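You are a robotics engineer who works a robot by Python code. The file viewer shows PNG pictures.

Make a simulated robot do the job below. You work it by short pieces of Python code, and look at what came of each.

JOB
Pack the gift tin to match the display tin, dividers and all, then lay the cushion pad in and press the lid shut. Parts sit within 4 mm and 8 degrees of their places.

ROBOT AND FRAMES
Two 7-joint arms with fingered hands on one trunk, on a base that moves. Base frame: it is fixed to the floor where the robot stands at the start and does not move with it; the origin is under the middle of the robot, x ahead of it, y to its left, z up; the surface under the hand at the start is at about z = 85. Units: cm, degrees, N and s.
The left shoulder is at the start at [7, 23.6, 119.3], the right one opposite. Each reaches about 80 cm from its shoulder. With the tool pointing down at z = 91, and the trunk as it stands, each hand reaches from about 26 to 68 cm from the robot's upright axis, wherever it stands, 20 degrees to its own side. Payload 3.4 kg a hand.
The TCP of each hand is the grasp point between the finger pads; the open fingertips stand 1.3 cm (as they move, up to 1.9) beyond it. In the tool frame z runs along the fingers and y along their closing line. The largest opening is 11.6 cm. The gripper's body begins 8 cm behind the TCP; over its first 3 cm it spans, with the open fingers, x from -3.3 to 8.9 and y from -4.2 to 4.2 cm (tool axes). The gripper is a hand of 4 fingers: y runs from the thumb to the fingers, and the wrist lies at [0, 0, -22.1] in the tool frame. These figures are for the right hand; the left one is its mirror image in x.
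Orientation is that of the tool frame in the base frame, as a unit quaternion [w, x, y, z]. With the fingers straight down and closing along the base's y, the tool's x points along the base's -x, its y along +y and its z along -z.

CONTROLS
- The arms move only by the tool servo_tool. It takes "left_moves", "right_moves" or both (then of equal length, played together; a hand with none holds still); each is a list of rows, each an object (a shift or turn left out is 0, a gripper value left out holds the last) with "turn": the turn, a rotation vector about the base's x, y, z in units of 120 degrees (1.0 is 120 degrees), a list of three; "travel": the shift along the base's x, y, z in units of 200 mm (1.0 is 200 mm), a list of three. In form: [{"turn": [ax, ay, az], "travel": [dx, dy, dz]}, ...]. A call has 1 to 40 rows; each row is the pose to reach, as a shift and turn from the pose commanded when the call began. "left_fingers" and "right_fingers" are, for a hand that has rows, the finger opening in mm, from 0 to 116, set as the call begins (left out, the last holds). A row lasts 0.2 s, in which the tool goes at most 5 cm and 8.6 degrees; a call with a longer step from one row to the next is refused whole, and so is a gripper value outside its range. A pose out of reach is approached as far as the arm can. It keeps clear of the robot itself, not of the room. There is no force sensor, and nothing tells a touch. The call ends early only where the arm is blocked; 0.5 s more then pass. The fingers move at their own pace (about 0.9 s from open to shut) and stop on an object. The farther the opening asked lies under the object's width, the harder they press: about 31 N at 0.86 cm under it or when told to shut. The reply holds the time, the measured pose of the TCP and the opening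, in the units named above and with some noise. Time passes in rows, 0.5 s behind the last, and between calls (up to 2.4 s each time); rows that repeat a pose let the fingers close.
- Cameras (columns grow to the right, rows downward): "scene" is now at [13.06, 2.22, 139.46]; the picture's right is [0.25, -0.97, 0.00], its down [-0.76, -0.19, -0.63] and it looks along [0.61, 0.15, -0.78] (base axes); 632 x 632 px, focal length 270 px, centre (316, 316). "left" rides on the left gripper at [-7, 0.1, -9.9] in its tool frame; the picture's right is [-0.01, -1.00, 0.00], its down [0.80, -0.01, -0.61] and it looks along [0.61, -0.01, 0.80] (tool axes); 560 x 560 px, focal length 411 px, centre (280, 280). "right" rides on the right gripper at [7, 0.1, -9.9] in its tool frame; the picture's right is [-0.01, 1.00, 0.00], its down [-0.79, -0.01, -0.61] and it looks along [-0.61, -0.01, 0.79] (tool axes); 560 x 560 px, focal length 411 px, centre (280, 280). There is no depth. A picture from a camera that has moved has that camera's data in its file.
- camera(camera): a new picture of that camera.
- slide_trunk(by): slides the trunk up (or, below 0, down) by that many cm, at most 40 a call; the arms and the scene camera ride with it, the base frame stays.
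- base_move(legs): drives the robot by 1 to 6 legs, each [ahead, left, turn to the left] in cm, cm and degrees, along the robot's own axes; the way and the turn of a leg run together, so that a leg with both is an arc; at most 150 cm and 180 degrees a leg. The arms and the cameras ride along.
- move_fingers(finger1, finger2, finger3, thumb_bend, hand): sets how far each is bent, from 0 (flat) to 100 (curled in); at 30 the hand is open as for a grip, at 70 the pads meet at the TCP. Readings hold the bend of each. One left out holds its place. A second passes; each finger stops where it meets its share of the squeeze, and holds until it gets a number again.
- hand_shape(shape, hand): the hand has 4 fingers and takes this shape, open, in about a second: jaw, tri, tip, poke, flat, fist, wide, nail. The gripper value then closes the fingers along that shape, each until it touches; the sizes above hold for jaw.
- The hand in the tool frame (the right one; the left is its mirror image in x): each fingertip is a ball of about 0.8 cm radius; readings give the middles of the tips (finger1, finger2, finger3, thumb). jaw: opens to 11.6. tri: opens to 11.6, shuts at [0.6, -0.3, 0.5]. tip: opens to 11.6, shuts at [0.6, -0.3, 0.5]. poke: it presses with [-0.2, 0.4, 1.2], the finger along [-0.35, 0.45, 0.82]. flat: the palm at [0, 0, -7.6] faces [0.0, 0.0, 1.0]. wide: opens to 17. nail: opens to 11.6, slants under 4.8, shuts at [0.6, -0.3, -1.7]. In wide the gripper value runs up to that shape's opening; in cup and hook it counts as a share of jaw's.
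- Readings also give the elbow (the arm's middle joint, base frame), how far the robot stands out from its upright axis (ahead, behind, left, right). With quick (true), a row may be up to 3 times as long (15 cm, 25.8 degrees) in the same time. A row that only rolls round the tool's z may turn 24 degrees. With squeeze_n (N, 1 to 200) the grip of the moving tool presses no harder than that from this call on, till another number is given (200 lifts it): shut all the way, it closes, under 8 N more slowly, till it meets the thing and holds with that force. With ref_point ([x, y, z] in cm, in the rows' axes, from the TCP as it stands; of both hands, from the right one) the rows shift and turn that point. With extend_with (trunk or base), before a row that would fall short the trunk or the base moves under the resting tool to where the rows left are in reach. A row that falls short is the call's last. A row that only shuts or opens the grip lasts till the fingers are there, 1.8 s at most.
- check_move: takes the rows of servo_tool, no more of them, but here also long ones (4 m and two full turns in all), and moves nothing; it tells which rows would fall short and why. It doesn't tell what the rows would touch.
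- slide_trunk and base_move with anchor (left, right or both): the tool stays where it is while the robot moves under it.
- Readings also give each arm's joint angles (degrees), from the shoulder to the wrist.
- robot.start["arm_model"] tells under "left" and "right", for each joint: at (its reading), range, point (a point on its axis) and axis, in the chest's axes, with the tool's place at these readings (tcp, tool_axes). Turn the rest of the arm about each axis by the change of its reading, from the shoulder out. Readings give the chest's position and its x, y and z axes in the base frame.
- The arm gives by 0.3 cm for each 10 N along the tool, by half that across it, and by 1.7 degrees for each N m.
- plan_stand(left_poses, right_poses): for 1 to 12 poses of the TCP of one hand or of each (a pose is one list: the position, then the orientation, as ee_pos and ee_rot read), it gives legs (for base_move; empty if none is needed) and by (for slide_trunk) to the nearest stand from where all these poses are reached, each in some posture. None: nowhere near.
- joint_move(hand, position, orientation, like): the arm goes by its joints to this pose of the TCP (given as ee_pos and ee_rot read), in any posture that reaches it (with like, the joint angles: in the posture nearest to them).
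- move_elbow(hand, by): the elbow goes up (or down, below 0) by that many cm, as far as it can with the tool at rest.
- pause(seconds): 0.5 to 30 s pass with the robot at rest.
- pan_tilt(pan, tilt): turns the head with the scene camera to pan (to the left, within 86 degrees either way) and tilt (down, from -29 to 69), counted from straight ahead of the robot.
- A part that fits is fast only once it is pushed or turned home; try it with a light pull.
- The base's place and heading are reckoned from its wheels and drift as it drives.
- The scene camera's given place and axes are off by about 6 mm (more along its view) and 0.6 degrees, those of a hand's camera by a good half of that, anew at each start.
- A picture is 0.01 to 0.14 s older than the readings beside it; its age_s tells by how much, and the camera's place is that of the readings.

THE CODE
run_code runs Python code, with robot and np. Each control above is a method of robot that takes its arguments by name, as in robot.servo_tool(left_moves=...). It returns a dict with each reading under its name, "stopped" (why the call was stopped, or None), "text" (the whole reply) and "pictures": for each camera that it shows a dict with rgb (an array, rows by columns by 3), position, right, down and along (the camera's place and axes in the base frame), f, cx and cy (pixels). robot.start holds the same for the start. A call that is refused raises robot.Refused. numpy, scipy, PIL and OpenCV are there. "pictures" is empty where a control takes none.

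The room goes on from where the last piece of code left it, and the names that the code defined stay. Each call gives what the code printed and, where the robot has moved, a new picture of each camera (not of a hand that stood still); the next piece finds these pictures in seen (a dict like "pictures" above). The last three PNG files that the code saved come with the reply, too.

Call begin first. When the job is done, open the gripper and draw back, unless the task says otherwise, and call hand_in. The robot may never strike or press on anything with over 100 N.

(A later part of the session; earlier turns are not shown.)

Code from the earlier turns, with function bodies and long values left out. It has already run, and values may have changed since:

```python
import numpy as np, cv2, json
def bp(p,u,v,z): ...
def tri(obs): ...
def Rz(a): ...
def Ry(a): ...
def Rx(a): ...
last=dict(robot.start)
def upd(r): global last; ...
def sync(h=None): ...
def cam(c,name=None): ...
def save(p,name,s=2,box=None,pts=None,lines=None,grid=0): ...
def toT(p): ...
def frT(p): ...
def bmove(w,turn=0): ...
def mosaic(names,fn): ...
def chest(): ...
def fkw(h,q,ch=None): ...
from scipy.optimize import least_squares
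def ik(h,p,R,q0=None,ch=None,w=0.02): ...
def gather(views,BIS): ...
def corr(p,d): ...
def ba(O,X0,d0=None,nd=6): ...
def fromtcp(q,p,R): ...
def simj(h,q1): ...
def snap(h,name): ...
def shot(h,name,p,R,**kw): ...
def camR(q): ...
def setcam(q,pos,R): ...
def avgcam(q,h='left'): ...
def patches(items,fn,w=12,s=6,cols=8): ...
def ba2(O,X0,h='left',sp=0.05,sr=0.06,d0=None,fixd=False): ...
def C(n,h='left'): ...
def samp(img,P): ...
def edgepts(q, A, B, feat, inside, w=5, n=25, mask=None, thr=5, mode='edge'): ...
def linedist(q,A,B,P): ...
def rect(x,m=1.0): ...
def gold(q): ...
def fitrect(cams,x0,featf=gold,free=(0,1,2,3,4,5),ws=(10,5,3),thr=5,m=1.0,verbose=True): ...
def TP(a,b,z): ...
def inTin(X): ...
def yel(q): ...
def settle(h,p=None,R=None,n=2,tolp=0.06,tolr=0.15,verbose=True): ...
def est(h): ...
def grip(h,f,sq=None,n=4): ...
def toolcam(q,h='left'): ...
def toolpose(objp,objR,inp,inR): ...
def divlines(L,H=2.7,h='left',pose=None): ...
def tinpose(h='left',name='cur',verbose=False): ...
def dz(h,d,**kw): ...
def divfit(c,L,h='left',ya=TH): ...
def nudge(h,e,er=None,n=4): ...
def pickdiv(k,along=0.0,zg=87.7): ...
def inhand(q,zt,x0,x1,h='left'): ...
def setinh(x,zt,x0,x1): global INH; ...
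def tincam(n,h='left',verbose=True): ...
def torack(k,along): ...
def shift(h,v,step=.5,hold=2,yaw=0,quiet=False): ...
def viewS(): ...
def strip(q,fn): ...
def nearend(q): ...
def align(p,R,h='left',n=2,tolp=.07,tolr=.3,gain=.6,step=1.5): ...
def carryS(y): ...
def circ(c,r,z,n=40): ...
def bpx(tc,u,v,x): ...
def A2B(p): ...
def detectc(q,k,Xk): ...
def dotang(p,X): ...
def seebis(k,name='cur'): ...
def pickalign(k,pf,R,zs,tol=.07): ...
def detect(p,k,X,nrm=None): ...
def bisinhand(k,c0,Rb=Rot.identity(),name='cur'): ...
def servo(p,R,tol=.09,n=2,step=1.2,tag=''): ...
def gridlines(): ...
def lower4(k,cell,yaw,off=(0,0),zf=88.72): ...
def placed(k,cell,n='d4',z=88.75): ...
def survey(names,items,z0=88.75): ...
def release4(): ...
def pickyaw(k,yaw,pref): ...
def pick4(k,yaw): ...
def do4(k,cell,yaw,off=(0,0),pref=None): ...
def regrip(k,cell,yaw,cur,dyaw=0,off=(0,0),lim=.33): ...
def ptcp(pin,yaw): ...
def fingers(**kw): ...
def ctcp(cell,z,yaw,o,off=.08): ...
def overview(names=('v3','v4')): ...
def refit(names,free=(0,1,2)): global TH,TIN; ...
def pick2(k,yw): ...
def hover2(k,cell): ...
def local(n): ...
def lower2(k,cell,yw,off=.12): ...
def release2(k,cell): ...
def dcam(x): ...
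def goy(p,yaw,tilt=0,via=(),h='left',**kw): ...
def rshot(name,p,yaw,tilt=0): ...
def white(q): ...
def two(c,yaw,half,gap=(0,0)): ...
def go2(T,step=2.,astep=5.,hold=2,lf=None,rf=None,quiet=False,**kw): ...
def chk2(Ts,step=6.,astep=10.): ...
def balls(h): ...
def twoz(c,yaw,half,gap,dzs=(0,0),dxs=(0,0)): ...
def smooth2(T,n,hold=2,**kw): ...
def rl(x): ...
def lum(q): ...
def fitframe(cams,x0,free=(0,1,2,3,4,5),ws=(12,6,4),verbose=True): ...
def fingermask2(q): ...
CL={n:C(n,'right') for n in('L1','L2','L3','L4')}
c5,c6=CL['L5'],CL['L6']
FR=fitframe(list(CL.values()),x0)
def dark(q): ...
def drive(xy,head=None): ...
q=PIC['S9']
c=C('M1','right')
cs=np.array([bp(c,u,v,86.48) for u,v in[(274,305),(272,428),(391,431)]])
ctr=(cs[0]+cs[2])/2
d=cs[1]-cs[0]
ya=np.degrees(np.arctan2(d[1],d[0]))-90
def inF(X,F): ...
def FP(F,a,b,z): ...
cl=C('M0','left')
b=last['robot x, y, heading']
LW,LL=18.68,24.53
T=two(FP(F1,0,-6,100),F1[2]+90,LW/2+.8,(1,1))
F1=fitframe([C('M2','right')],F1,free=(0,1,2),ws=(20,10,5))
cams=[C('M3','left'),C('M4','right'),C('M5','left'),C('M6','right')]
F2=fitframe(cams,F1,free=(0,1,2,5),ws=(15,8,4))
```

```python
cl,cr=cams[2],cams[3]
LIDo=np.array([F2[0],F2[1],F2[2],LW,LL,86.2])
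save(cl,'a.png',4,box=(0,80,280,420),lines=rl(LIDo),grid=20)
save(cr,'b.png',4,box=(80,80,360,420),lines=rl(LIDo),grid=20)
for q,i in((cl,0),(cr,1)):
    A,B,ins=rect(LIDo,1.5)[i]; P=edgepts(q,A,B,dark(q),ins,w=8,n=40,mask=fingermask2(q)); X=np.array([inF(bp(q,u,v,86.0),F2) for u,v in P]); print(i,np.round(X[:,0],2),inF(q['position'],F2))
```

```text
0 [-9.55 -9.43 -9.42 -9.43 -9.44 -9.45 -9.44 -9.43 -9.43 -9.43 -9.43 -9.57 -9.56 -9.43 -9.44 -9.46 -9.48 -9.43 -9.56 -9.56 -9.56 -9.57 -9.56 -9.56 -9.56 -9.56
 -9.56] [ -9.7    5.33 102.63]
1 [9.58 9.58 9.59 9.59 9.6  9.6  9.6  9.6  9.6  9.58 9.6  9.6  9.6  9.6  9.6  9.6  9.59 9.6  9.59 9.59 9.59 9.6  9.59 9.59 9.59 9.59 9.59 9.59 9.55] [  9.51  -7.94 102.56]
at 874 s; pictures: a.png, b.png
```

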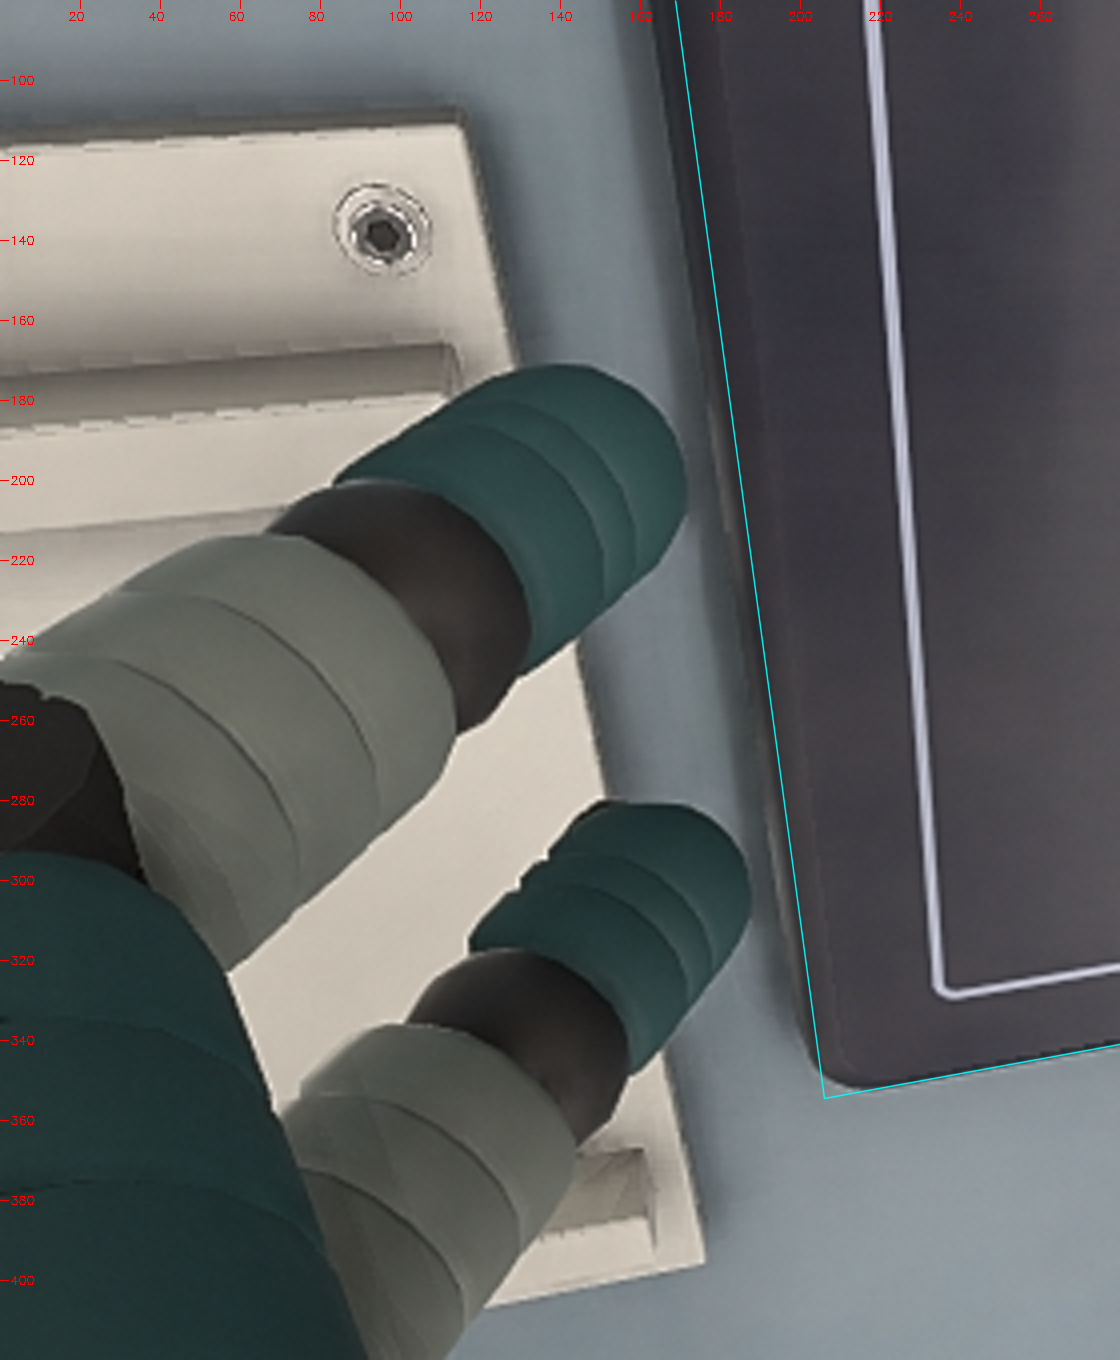

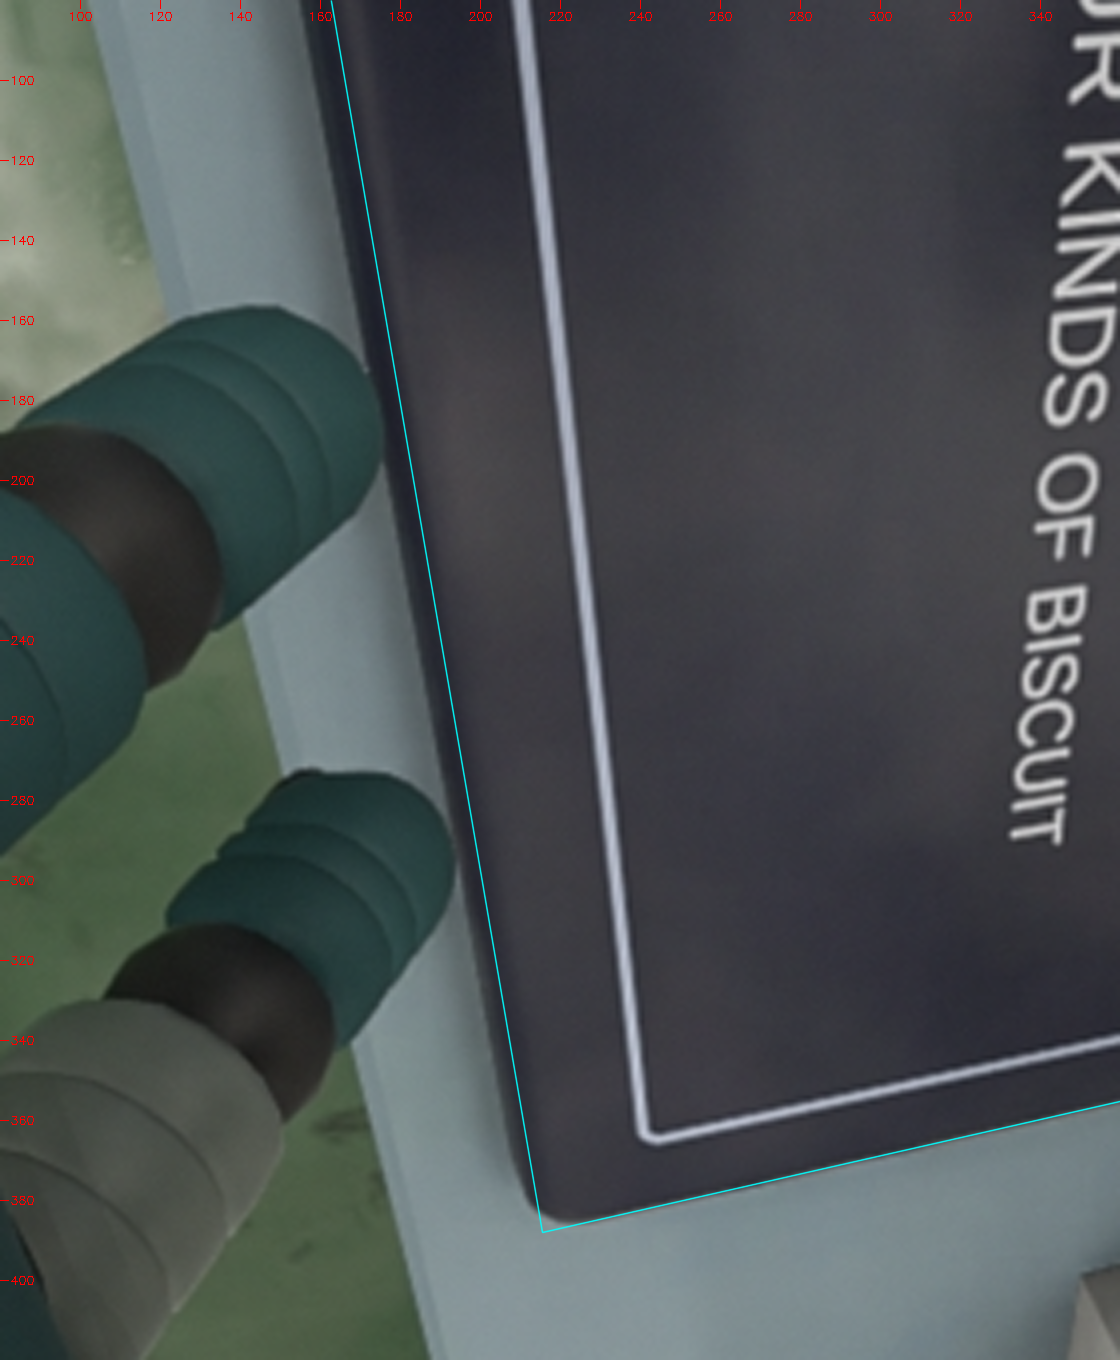

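```python
for z in (87.1,87.3):
    print(z,[inF(bp(cl,u,v,z),F2) for u,v in[(110,178.3),(0,186.5),(72,207),(0,213)]], 'other rail end',inF(bp(cl,163,391,z),F2),inF(bp(cl,162,384,z),F2))
print('rail foot',inF(bp(cl,112,165.5,85.45),F2),'plate',inF(bp(cl,116,111,85.45),F2),inF(bp(cl,176,395,85.45),F2),inF(bp(cl,115,106.5,85.05),F2))
# earlier pictures, in the old lid frame
print('old: rest rails',[inF(bp(CL['L2'],u,v,87.2),FR) for u,v in[(292,88),(314,88),(290,295),(307,295)]])
X,e=tri([(CL['L2'],290,295),(CL['L1'],288,331),(CL['L3'],388.5,333),(c5,680/2,601/2)]); print(inF(X,FR),e)
X,e=tri([(CL['L2'],307,295),(CL['L1'],300,331),(CL['L3'],398,337),(c5,656/2,600/2)]); print(inF(X,FR),e)
print('pad stand (approx)',inF(frT([43.2,-7.1,0]),FR))
```

```text
87.1 [array([-11.96,  -1.04,  87.1 ]), array([-15.61,  -1.  ,  87.1 ]), array([-13.54,  -2.04,  87.1 ]), array([-15.97,  -2.  ,  87.1 ])] other rail end [-11.95 -13.58  87.1 ] [-11.91 -12.98  87.1 ]
87.3 [array([-11.93,  -0.96,  87.3 ]), array([-15.53,  -0.92,  87.3 ]), array([-13.49,  -1.94,  87.3 ]), array([-15.89,  -1.9 ,  87.3 ])] other rail end [-11.92 -13.33  87.3 ] [-11.88 -12.74  87.3 ]
rail foot [-12.    -1.19  85.45] plate [-11.4    0.88  85.45] [-11.48 -16.21  85.45] [-11.45   0.95  85.05]
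old: rest rails [array([-23.03,  -1.97,  87.2 ]), array([-23.03,  -1.06,  87.2 ]), array([-12.03,  -1.96,  87.2 ]), array([-12.01,  -0.98,  87.2 ])]
[-12.08  -1.91  87.27] [array([0.9, 0.1]), array([-0.2,  0.3]), array([-1.8,  0.1]), array([-0.7,  1.2])]
[-12.    -1.    87.19] [array([-0.2,  0. ]), array([-0.7,  0.2]), array([-0.4,  0.1]), array([-1.1,  0.4])]
pad stand (approx) [-41.32  -3.24   0.  ]
at 874 s; pictures: none, as the robot has not moved
```

```python
LH=9.45+.8; YA=F2[2]+90
def rep(F):
    for h in ('left','right'):
        B=balls(h); print(h,np.round([inF(b,F) for b in B],2).tolist(),last[h+'_bend'])
go2(twoz(FP(F2,0,-1.45,88.5),YA,LH,(.45,.5)),step=1.2,hold=4); rep(F2)
snap('left','M7'); snap('right','M8'); mosaic(['M7','M8'],'a.png')
```

```text
left t 875.7 pos [ 78.55 -19.45  89.82] err [-0.07  0.04 -0.09] [-0.12  0.    0.08] open 5.91 J [94.2, 12.6, -104.5, 53.9, -66.3, 72.5, -54.1]
right t 875.7 pos [ 92.69 -21.84  89.84] err [-0.14  0.24 -0.07] [ 0.04  0.26 -0.16] open 5.86 J [78.5, 24.0, -74.3, 63.1, 87.5, -85.2, -51.5]
left [[-10.77, 0.5, 88.39], [-10.71, -3.31, 88.42], [-3.6, -3.34, 90.26], [-3.52, 0.54, 90.37]] [50.0, 50.0, 50.0, 49.0]
right [[3.37, -3.17, 90.38], [3.29, 0.71, 90.4], [10.56, 0.61, 88.37], [10.55, -3.21, 88.43]] [50.0, 50.0, 50.0, 50.0]
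at 876 s; pictures: scene, right, left, a.png
```

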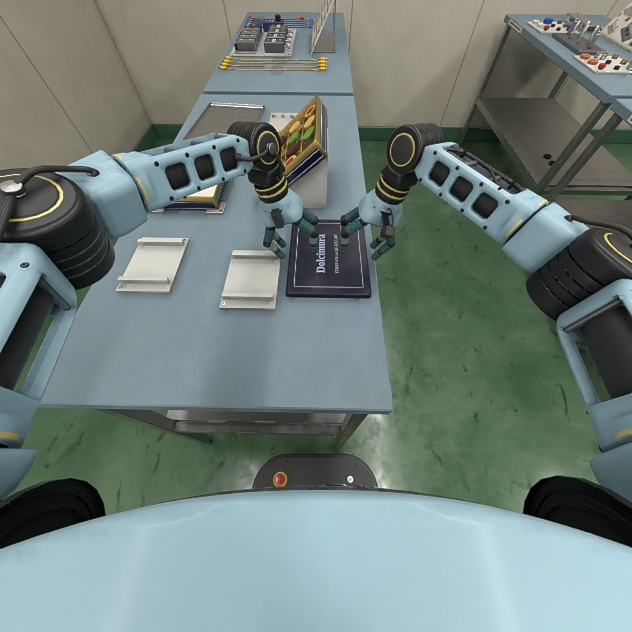

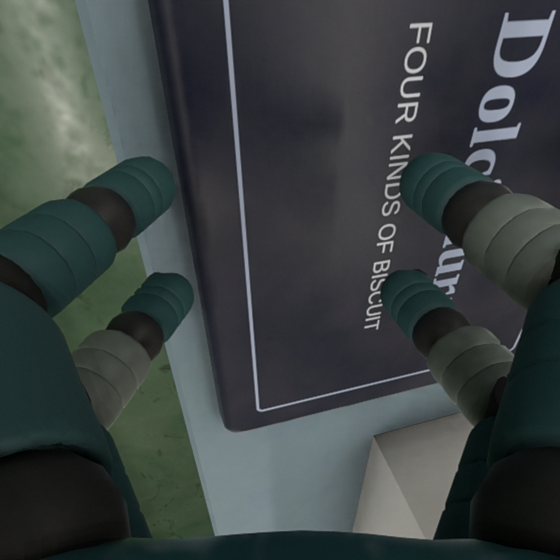

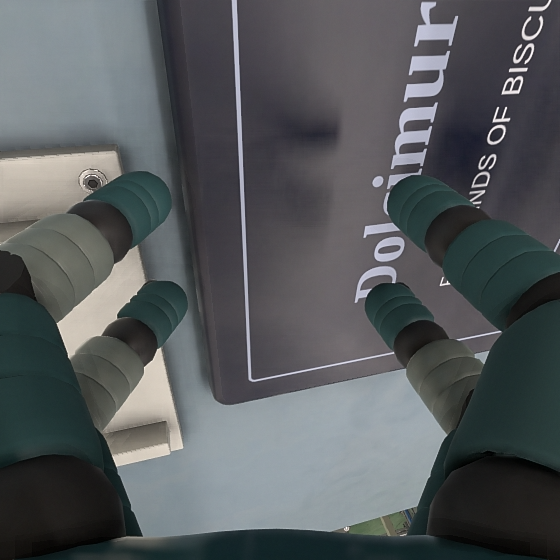

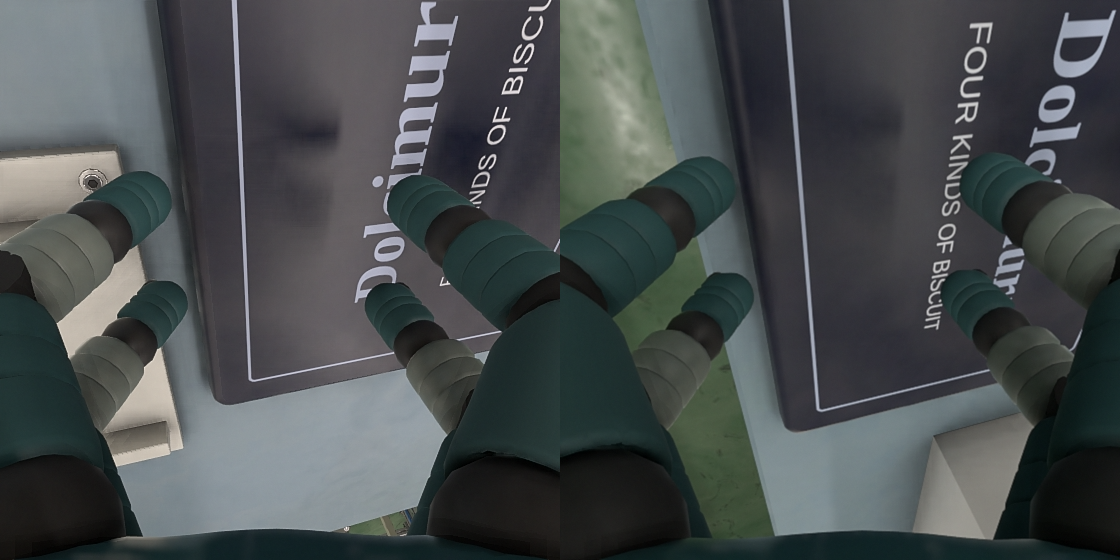

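```python
go2(twoz(FP(F2,0,-1.5,86.08),YA,LH,(.35,.55),dxs=(0,-.1)),step=.6,hold=4); rep(F2)
snap('left','M9'); snap('right','M10')
go2(twoz(FP(F2,0,-1.5,86.06),YA,LH,(-.05,.15),dxs=(0,-.1)),step=.15,hold=3); rep(F2)
snap('left','M11'); snap('right','M12'); mosaic(['M9','M10','M11','M12'],'a.png')
```

```text
left t 877.7 pos [ 78.78 -19.48  87.41] err [ 0.07  0.08 -0.08] [-0.27  0.18  0.05] open 5.88 J [91.5, 11.7, -105.1, 52.3, -67.2, 70.4, -55.1]
right t 877.7 pos [ 92.8  -22.19  87.51] err [-0.05  0.04  0.02] [ 0.11  0.17 -0.17] open 5.86 J [76.1, 24.2, -74.7, 63.2, 86.3, -83.0, -52.1]
left [[-10.58, 0.52, 85.94], [-10.64, -3.36, 86.08], [-3.41, -3.31, 87.81], [-3.32, 0.57, 87.92]] [50.0, 50.0, 50.0, 49.0]
right [[3.54, -3.5, 87.99], [3.46, 0.38, 88.02], [10.73, 0.28, 85.99], [10.72, -3.54, 86.04]] [50.0, 50.0, 50.0, 50.0]
left t 879.1 pos [ 78.93 -19.6   87.36] err [-0.17  0.03 -0.11] [-0.11  0.16  0.07] open 5.93 J [91.5, 11.1, -105.1, 52.0, -67.3, 70.4, -54.7]
right t 879.1 pos [ 92.4  -22.22  87.4 ] err [-0.06 -0.06 -0.07] [ 0.04  0.26 -0.16] open 5.88 J [76.0, 23.7, -74.8, 63.1, 86.1, -82.9, -51.8]
left [[-10.38, 0.44, 85.82], [-10.4, -3.29, 85.85], [-3.1, -3.33, 87.75], [-3.02, 0.55, 87.87]] [50.0, 49.0, 50.0, 49.0]
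right [[3.13, -3.61, 87.94], [3.05, 0.27, 87.96], [10.4, 0.12, 85.91], [10.32, -3.64, 85.99]] [50.0, 50.0, 50.0, 50.0]
at 879 s; pictures: scene, right, left, a.png
```

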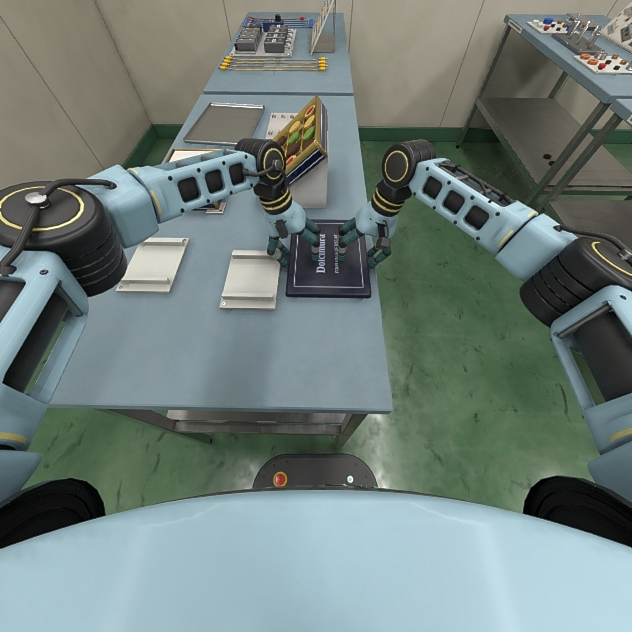

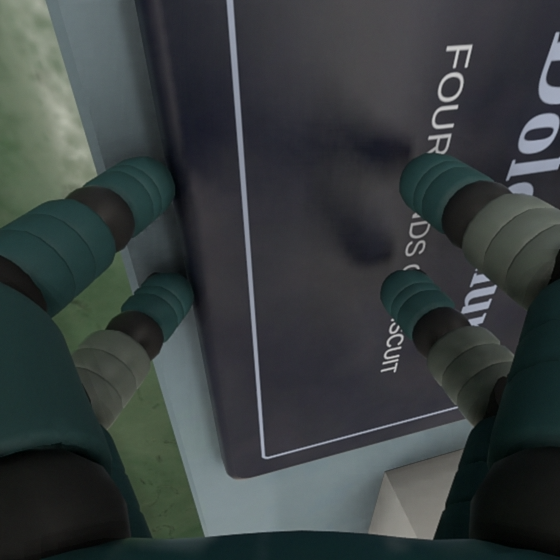

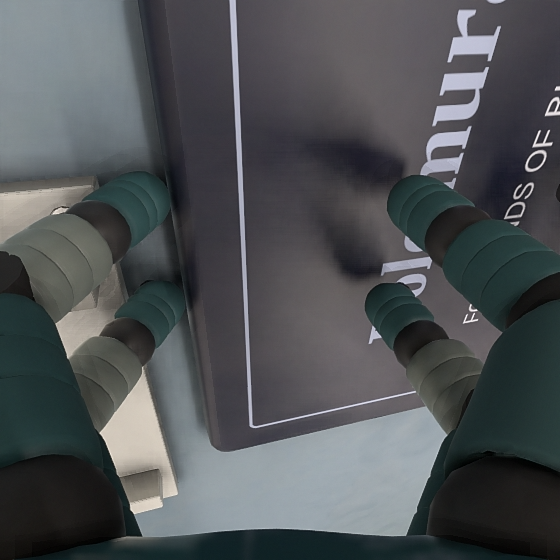

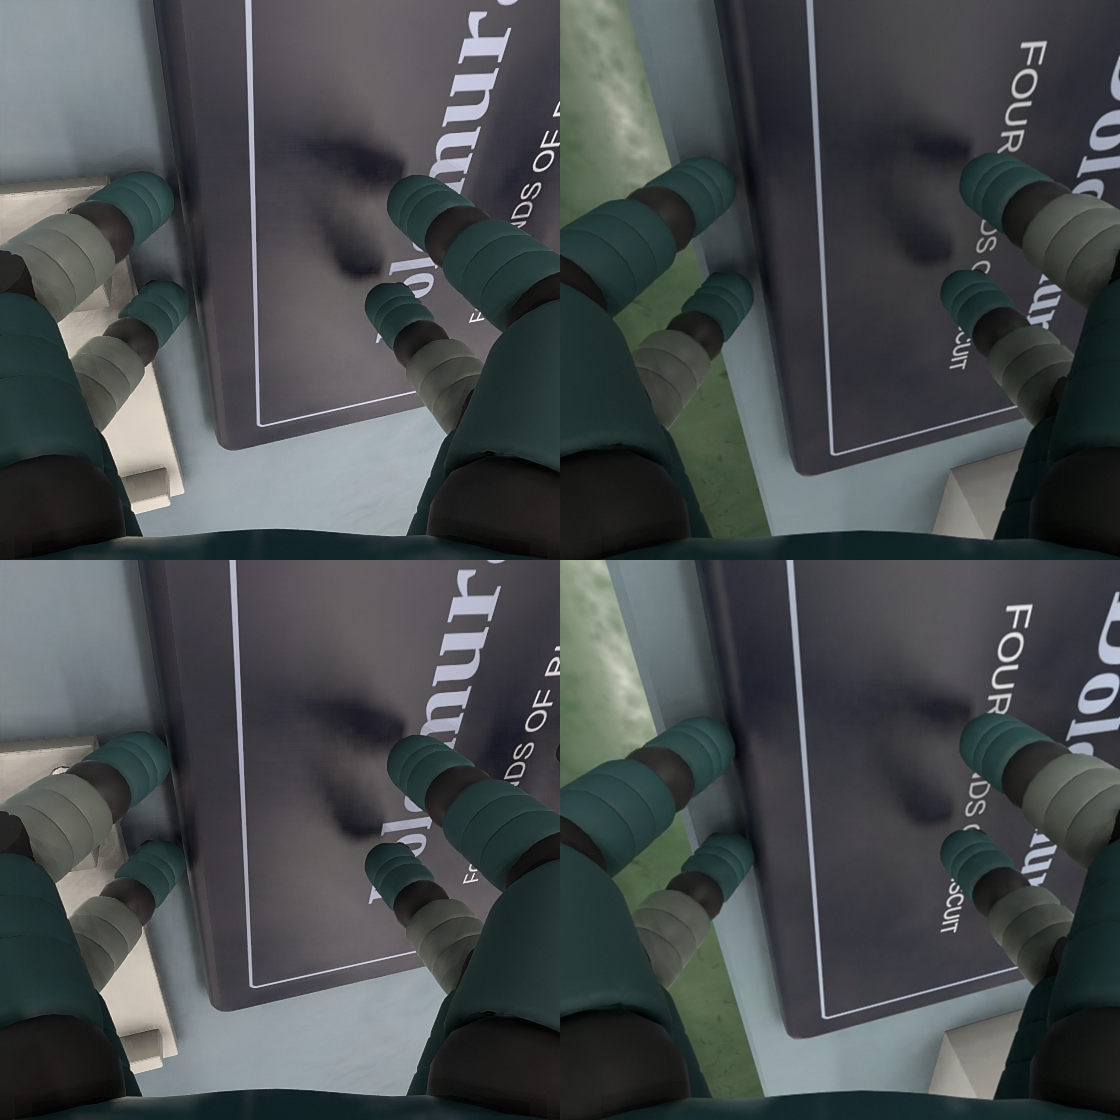

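```python
GL=(-.33,-.23)
go2(twoz(FP(F2,0,-1.5,86.06),YA,LH,GL,dzs=(.05,0),dxs=(0,0)),step=.12,hold=4); rep(F2)
snap('left','M13'); snap('right','M14')
go2(twoz(FP(F2,0,-1.5,87.1),YA,LH,GL,dzs=(.05,0),dxs=(0,0)),step=.2,hold=4); rep(F2)
snap('left','M15'); snap('right','M16'); mosaic(['M13','M14','M15','M16'],'a.png')
print(fitframe([C('M13','left'),C('M14','right')],F2,free=(0,1,2,5),ws=(15,8,5))-F2)
print(fitframe([C('M15','left'),C('M16','right')],F2+[0,0,0,0,0,1],free=(0,1,2,5),ws=(15,8,5))-F2)
```

```text
left t 880.9 pos [ 79.08 -19.5   87.27] err [-0.3   0.18 -0.25] [-0.12  0.33  0.23] open 5.95 J [91.5, 10.7, -105.1, 51.5, -67.3, 70.5, -54.6]
right t 880.9 pos [ 92.1  -22.    87.47] err [ 0.   -0.01  0.  ] [ 0.11  0.17 -0.17] open 6.05 J [76.2, 23.0, -74.8, 62.2, 86.0, -83.0, -51.9]
left [[-10.31, 0.49, 85.77], [-10.32, -3.24, 85.8], [-3.02, -3.26, 87.68], [-2.94, 0.63, 87.79]] [49.0, 49.0, 50.0, 49.0]
right [[2.83, -3.44, 87.94], [2.76, 0.44, 87.97], [10.11, 0.29, 85.93], [10.14, -3.4, 85.88]] [50.0, 50.0, 49.0, 49.0]
left t 883.0 pos [ 79.13 -19.5   88.38] err [-0.25  0.18 -0.18] [-0.18  0.25  0.06] open 5.93 J [92.5, 11.1, -104.6, 52.2, -67.1, 71.4, -54.3]
right t 883.0 pos [ 92.19 -21.98  88.61] err [0.09 0.01 0.1 ] [ 0.02  0.1  -0.16] open 5.98 J [76.9, 23.3, -74.3, 63.0, 86.2, -84.1, -51.3]
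left [[-10.27, 0.49, 86.82], [-10.29, -3.24, 86.85], [-2.99, -3.28, 88.75], [-2.91, 0.6, 88.85]] [50.0, 49.0, 50.0, 49.0]
right [[2.86, -3.38, 89.06], [2.78, 0.5, 89.08], [10.14, 0.34, 87.05], [10.17, -3.35, 87.01]] [50.0, 50.0, 49.0, 50.0]
[(0, 18, -0.0), (2, 16, 0.1), (1, 21, -0.1), (3, 18, 0.0)]
[-0.08  0.14  0.2   0.    0.   -0.09]
[(0, 18, 0.3), (2, 16, -0.0), (1, 20, -0.2), (3, 18, 0.1)]
[-0.08 -0.06 -0.04  0.    0.    0.93]
at 883 s; pictures: scene, right, left, a.png
```

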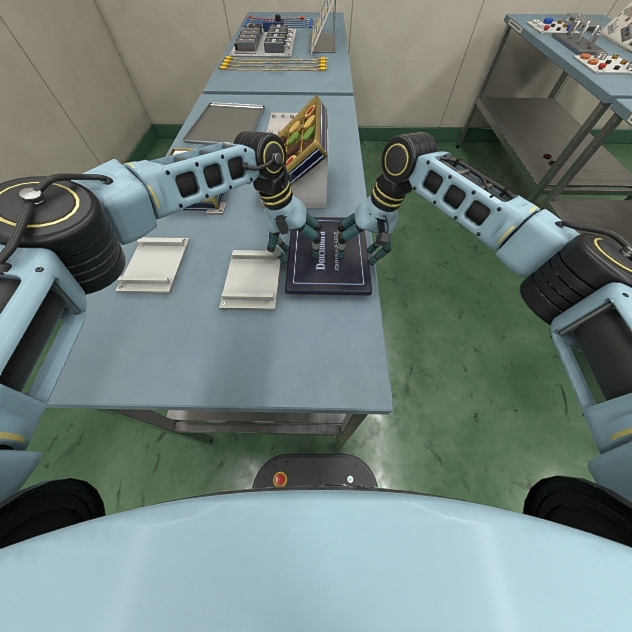

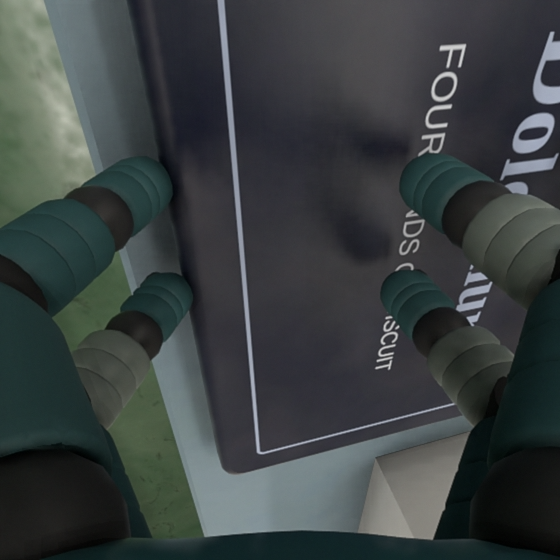

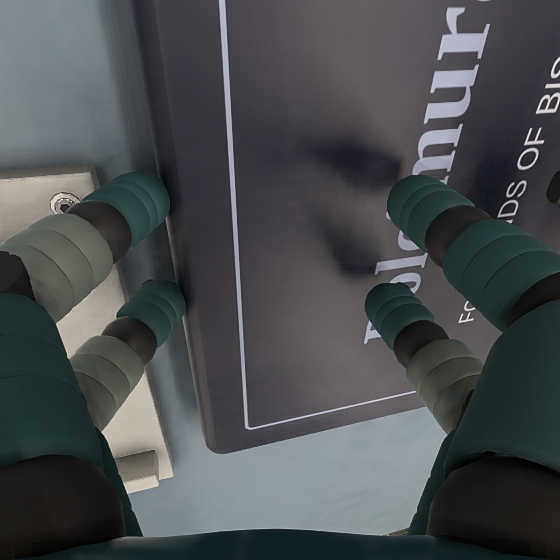

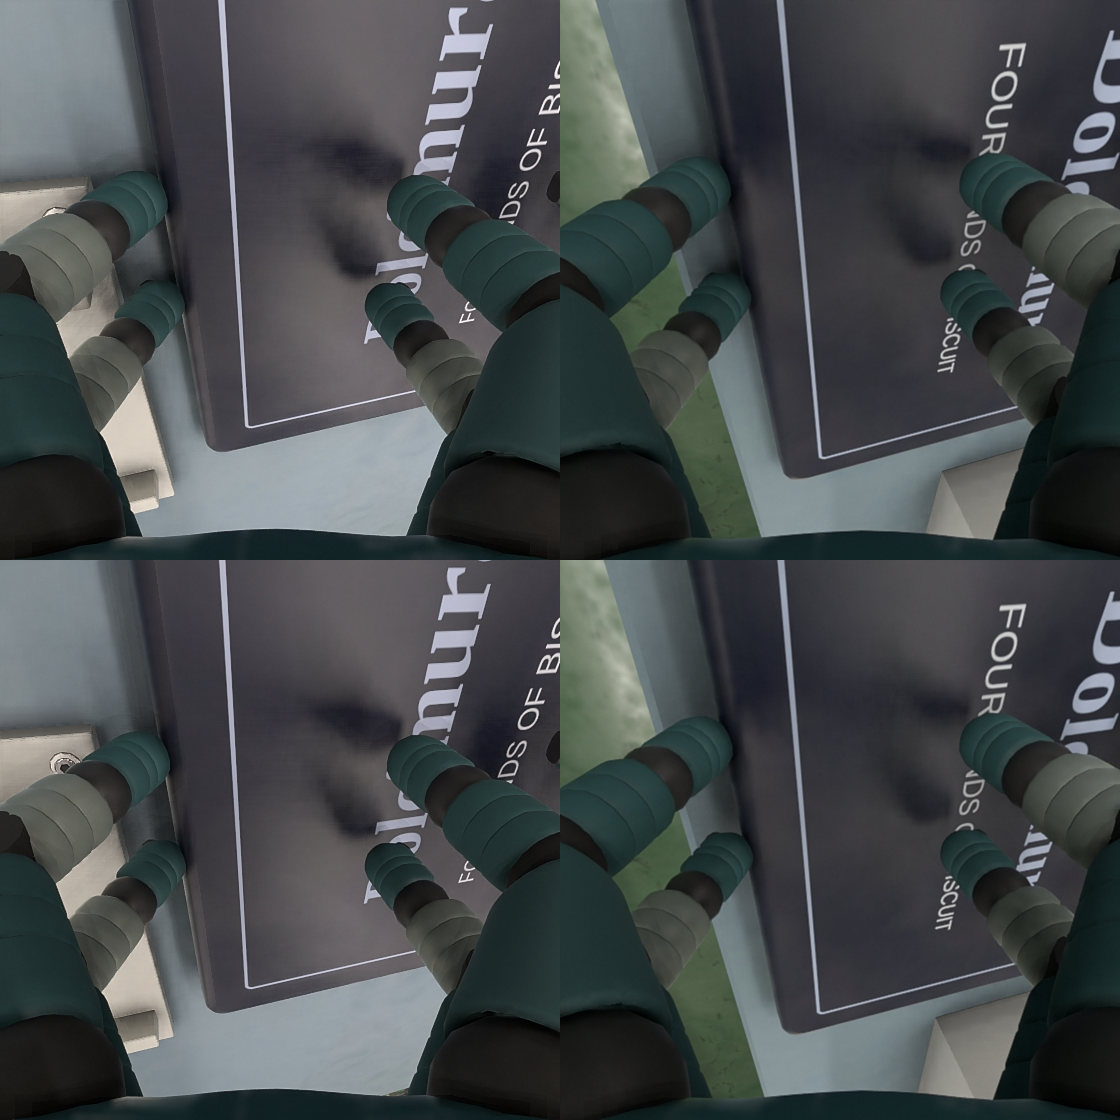

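```python
GL=(-.40,-.30)
DZ=(.08,-.03)
go2(twoz(FP(F2,0,-1.5,89.6),YA,LH,GL,dzs=DZ),step=.5,hold=1,quiet=True)
chk2([twoz(FP(F2,-19,-9.1,89.6),YA,LH,GL),twoz(FP(F2,-19,-9.1,86.9),YA,LH,GL)])
smooth2(twoz(FP(F2,-19,-9.1,89.6),YA,LH,GL,dzs=DZ),28,hold=3); rep(F2)
snap('left','M17'); snap('right','M18')
Fh=fitframe([C('M17','left'),C('M18','right')],[*FP(F2,-19,-7.6,0)[:2],F2[2],F2[3],F2[4],90.0],free=(0,1,2,5),ws=(15,8,5)); print(Fh,inF(Fh[:2],F2))
qs=cam('scene'); save(qs,'b.png',6,box=(160,190,350,340))
```

```text
5 every row is in reach
left fingertips at the last pose, as now bent (base frame): [[56.2, -21.2, 86.7], [55.5, -24.9, 86.7], [62.7, -26.2, 88.6], [63.4, -22.5, 88.6]]
right fingertips at the last pose, as now bent (base frame): [[68.0, -27.2, 88.8], [68.6, -23.5, 88.8], [75.8, -24.8, 86.8], [75.1, -28.6, 86.8]]
left t 891.3 pos [ 58.94 -23.61  90.99] err [-0.46  0.15 -0.1 ] [-0.26  0.34  0.05] open 5.88 J [99.8, 51.5, -107.3, 88.8, -70.9, 72.7, -58.4]
right t 891.3 pos [ 71.99 -26.03  90.79] err [ 0.01  0.03 -0.19] [-0.09 -0.15 -0.22] open 5.89 J [78.7, 1.2, -77.2, 63.6, 81.2, -82.7, -28.4]
left [[-29.31, -7.08, 89.55], [-29.28, -10.86, 89.5], [-22.11, -10.88, 91.31], [-22.03, -6.99, 91.42]] [50.0, 50.0, 50.0, 49.0]
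right [[-16.23, -10.94, 91.3], [-16.31, -7.06, 91.32], [-8.95, -7.21, 89.32], [-8.92, -10.9, 89.28]] [50.0, 50.0, 50.0, 50.0]
[(0, 21, 0.2), (2, 15, -0.0), (1, 18, 0.8), (3, 15, -0.0)]
[ 65.47 -25.2   -9.53  15.38  20.96  89.41] [-19.11  -9.42   0.  ]
at 892 s; pictures: scene, right, left, b.png
```

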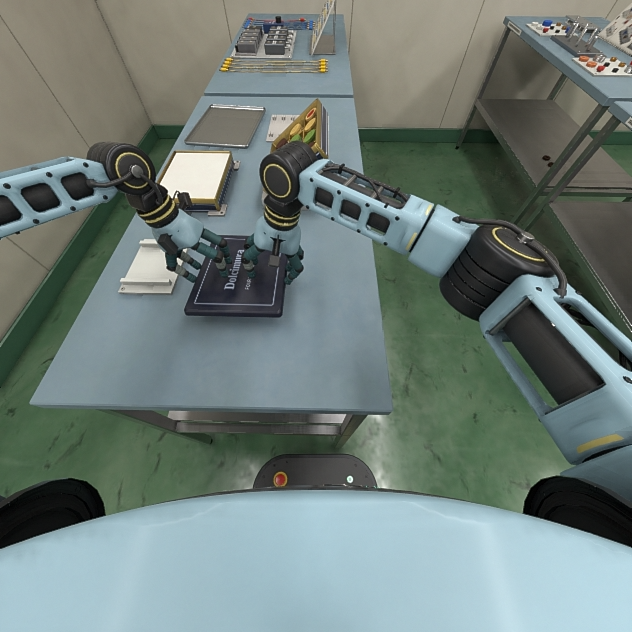

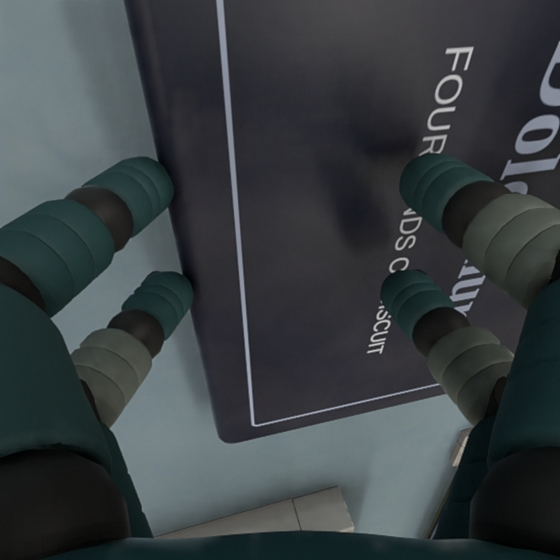

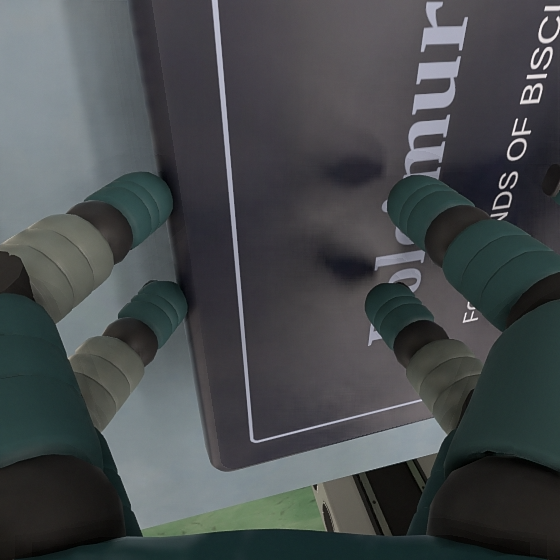

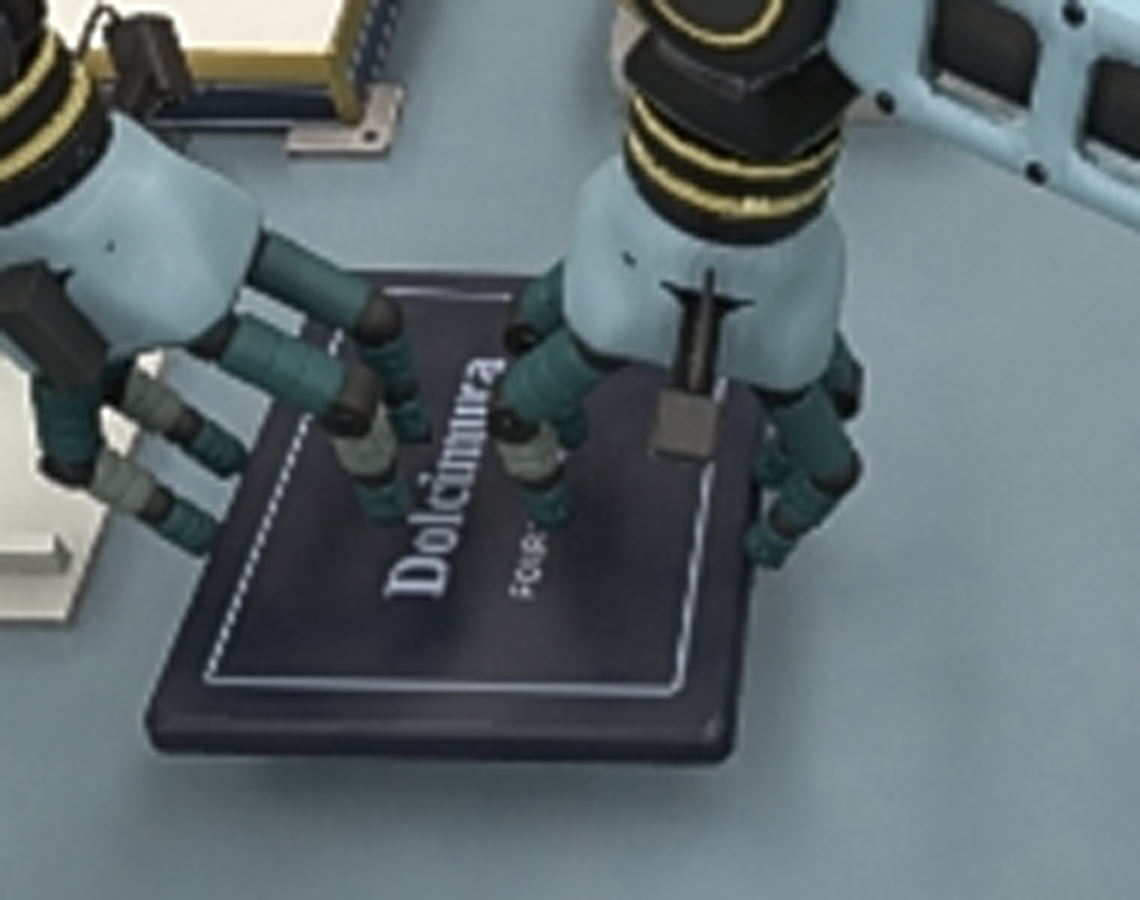

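```python
def rect6(x,W,L,m=1.0):
    c=np.array(x[:3]); R=Rz(x[3])*Rx(x[4])*Ry(x[5]); T=lambda a,b:c+R.apply([a,b,0])
    return [(T(-W/2,-L/2+m),T(-W/2,L/2-m),R.apply([1,0,0])),(T(W/2,-L/2+m),T(W/2,L/2-m),R.apply([-1,0,0])),(T(-W/2+m,-L/2),T(W/2-m,-L/2),R.apply([0,1,0])),(T(-W/2+m,L/2),T(W/2-m,L/2),R.apply([0,-1,0]))]
def fit6(cams,x0,ws=(15,8,5,4),verbose=True):
    x=np.array(x0,float); F=[lum(q) for q in cams]; Ms=[fingermask2(q) for q in cams]
    for w in ws:
        obs=[]
        for q,f,M in zip(cams,F,Ms):
            for i,(A,B,ins) in enumerate(rect6(x,FR[3],FR[4])):
                P=edgepts(q,A,B,f,ins,w=w,n=40,mask=M,thr=25,mode='ridge')
                if len(P)>3: obs.append((q,i,P))
        def fun(y):
            r=rect6(y,FR[3],FR[4]); return np.concatenate([linedist(q,r[i][0],r[i][1],P) for q,i,P in obs])
        x=least_squares(fun,x,loss='soft_l1',f_scale=.7).x
    if verbose:
        r=rect6(x,FR[3],FR[4]); print([(i,len(P),round(float(np.median(linedist(q,r[i][0],r[i][1],P))),1),round(float(np.std(linedist(q,r[i][0],r[i][1],P))),1)) for q,i,P in obs])
    return x
for a,b_,z0 in(('M13','M14',86.47),('M15','M16',87.4)):
    print(fit6([C(a,'left'),C(b_,'right')],[F2[0],F2[1],z0,F2[2],0,0]))
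X6=fit6([C('M17','left'),C('M18','right')],[*FP(F2,-19,-7.6,89.8),F2[2],-3,0]); print(X6,inF(X6[:3],F2))
ztop_grip=X6[2]-1.5*np.sin(np.radians(X6[4])); off=ztop_grip-89.41; print('top above ball centres',off)
zc=np.clip(87.42-off,86.8,87.4)+0.19
go2(twoz(FP(F2,-19,-9.1,zc),YA,LH,GL,dzs=(-.02,.05)),step=.4,hold=3); rep(F2)
snap('left','M19'); snap('right','M20')
X6=fit6([C('M19','left'),C('M20','right')],[*FP(F2,-19,-7.6,87.4),F2[2],-1,0]); print(X6,inF(X6[:3],F2))
```

```text
[(0, 21, 0.0, 0.1), (2, 23, 0.0, 0.8), (1, 26, -0.0, 0.0), (3, 29, 0.0, 0.0)]
[ 85.87 -19.27  86.38 -10.1    0.22   0.1 ]
[(0, 23, 0.0, 0.3), (2, 22, -0.0, 0.8), (1, 27, -0.1, 0.1), (3, 29, 0.0, 0.0)]
[ 85.9  -19.27  87.39 -10.31  -0.4    0.25]
[(0, 23, -0.1, 0.3), (2, 22, 0.0, 0.0), (1, 25, 0.1, 0.0), (3, 28, -0.0, 0.0)]
[ 65.73 -23.53  89.42  -9.98  -5.43   1.08] [-19.15  -7.74  89.42]
top above ball centres 0.14782791278622653
left t 893.7 pos [ 58.96 -23.52  88.66] err [-0.44  0.24 -0.19] [-0.07  0.32 -0.09] open 5.89 J [97.5, 51.1, -107.9, 88.2, -72.2, 70.1, -58.8]
right t 893.7 pos [ 71.97 -25.98  88.83] err [-0.01  0.08 -0.09] [-0.02 -0.23 -0.24] open 5.89 J [76.9, 1.0, -78.0, 63.0, 80.0, -81.1, -28.9]
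left [[-29.22, -7.1, 87.28], [-29.23, -10.88, 87.28], [-22.06, -10.91, 89.08], [-21.97, -7.03, 89.2]] [50.0, 50.0, 50.0, 49.0]
right [[-16.3, -10.97, 89.38], [-16.37, -7.09, 89.41], [-9.01, -7.24, 87.41], [-9.18, -10.94, 87.41]] [50.0, 50.0, 50.0, 50.0]
[(0, 24, 0.0, 0.4), (2, 22, -0.0, 0.1), (1, 26, -0.1, 0.1), (3, 29, 0.0, 0.0)]
[ 65.75 -23.2   87.63 -10.26  -0.24  -0.07] [-19.19  -7.41  87.63]
at 894 s; pictures: scene, right, left
```

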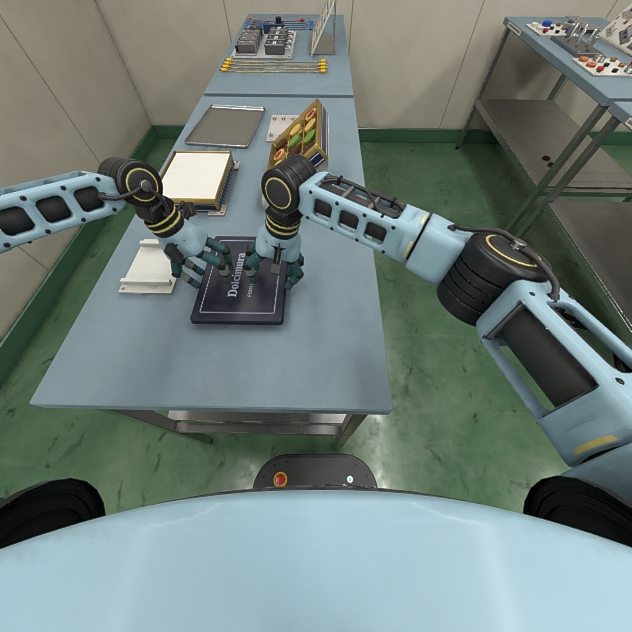

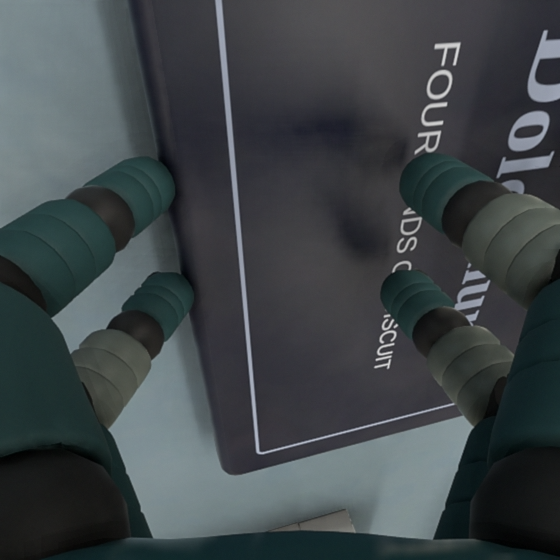

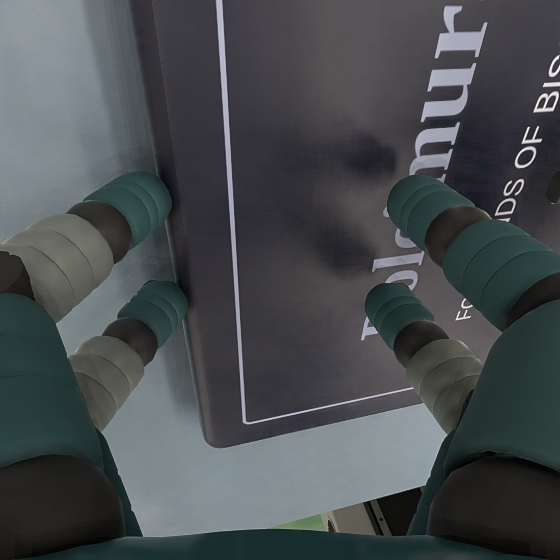

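```python
go2(twoz(FP(F2,-19,-9.1,87.45),YA,LH,(.6,.8)),step=.25,hold=2,quiet=True)
go2(twoz(FP(F2,-19,-9.1,97),YA,LH,(.6,.8)),step=2,hold=3)
snap('left','M21'); snap('right','M22')
X6=fit6([C('M21','left'),C('M22','right')],X6); print(X6,inF(X6[:3],F2))
go2(twoz(FP(F2,-10,-20,101),YA,LH,(3,3)),step=3,hold=1)
upd(robot.slide_trunk(by=7)); sync(); print(last['chest position'],last['left_ee_pos'],last['stands out'])
```

```text
left t 898.0 pos [ 58.48 -23.48  98.15] err [ 0.07  0.11 -0.26] [-0.21 -0.07  0.07] open 5.89 J [105.3, 52.6, -102.1, 87.7, -68.1, 82.4, -57.8]
right t 898.0 pos [ 72.98 -26.28  98.31] err [-0.08 -0.03 -0.1 ] [-0.08  0.01 -0.22] open 5.88 J [84.5, 2.4, -71.3, 66.0, 83.9, -90.8, -26.6]
[(0, 29, 0.9, 0.3), (1, 21, 0.2, 0.3), (2, 40, -0.2, 0.2), (0, 21, -0.2, 0.1), (1, 34, -0.7, 0.2), (3, 25, 0.5, 0.0)]
[ 65.91 -23.32  87.64 -10.17  -0.21   0.12] [-19.01  -7.5   87.64]
left t 899.9 pos [ 62.87 -35.49 102.41] err [-0.08  0.    0.  ] [-0.2   0.09  0.06] open 5.89 J [114.3, 60.5, -100.2, 116.8, -65.8, 82.3, -35.6]
right t 899.9 pos [ 82.27 -38.94 102.33] err [ 0.14  0.04 -0.08] [ 0.02  0.1  -0.16] open 5.88 J [82.1, 31.1, -64.7, 110.7, 93.6, -97.2, -9.6]
[73.2, -78.39, 121.77] [62.89, -35.37, 109.13] [50.8, 26.3, 52.9, 42.4]
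at 902 s; pictures: scene, right, left
```

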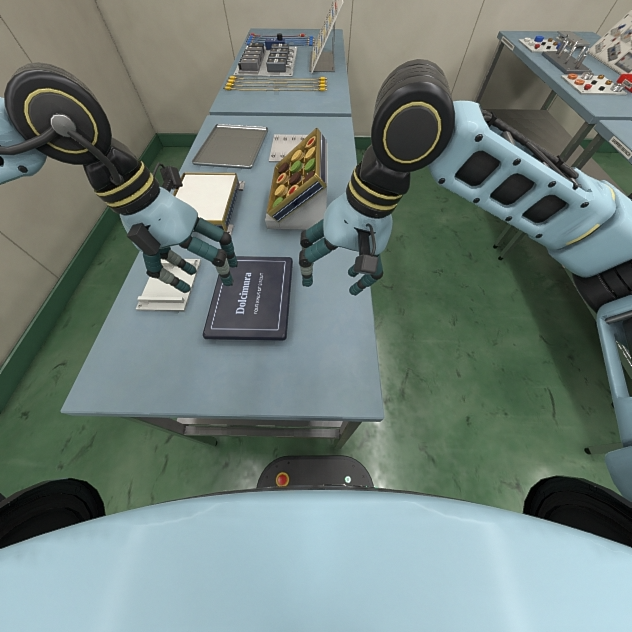

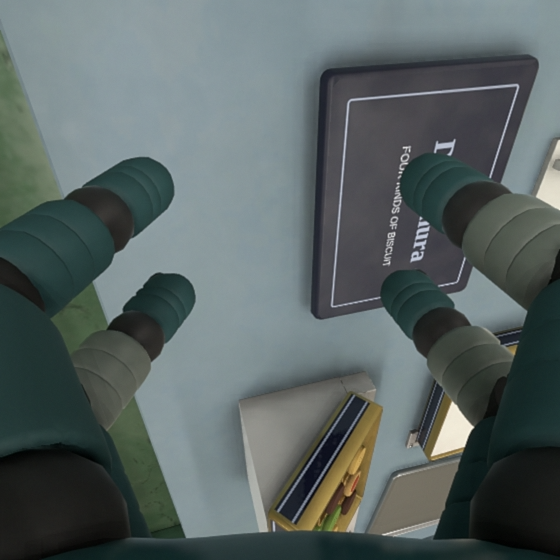

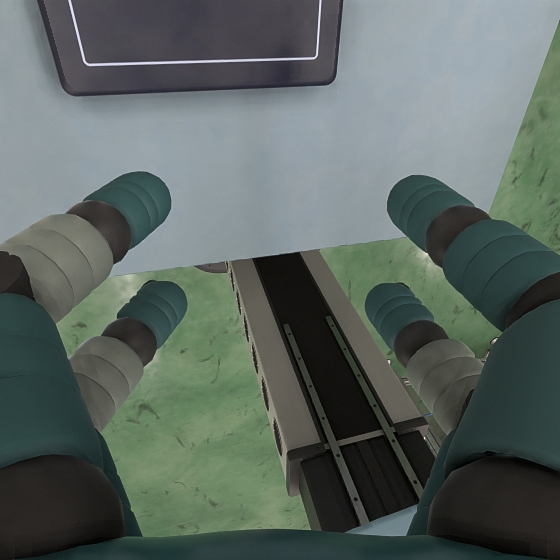

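```python
def driveF(F,a,b_,head=None):
    b=np.array(last['robot x, y, heading'][:2]+[0]); d=FP(F,a,b_,0)-b
    if np.linalg.norm(d)>0.3: bmove(d)
    if head is not None:
        t=F[2]+head-last['robot x, y, heading'][2]
        r=upd(robot.base_move(legs=[[0,0,float(t)]])); sync()
    b=last['robot x, y, heading']; print('at',inF([b[0],b[1],0],F),b[2]-F[2],last['stopped'])
driveF(F2,-3,-79); driveF(F2,-84,-79,0)
upd(robot.pan_tilt(pan=40,tilt=55)); qs=cam('scene','S10'); save(qs,'b.png',2,grid=50)
```

```text
[69.16, -97.08, 81.1] None
at [ -2.61 -79.48   0.  ] 91.41821930367863 None
[-11.45, -81.74, 80.0] None
at [-84.92 -79.04   0.  ] 2.018219303678638 None
at 914 s; pictures: scene, right, left, b.png
```

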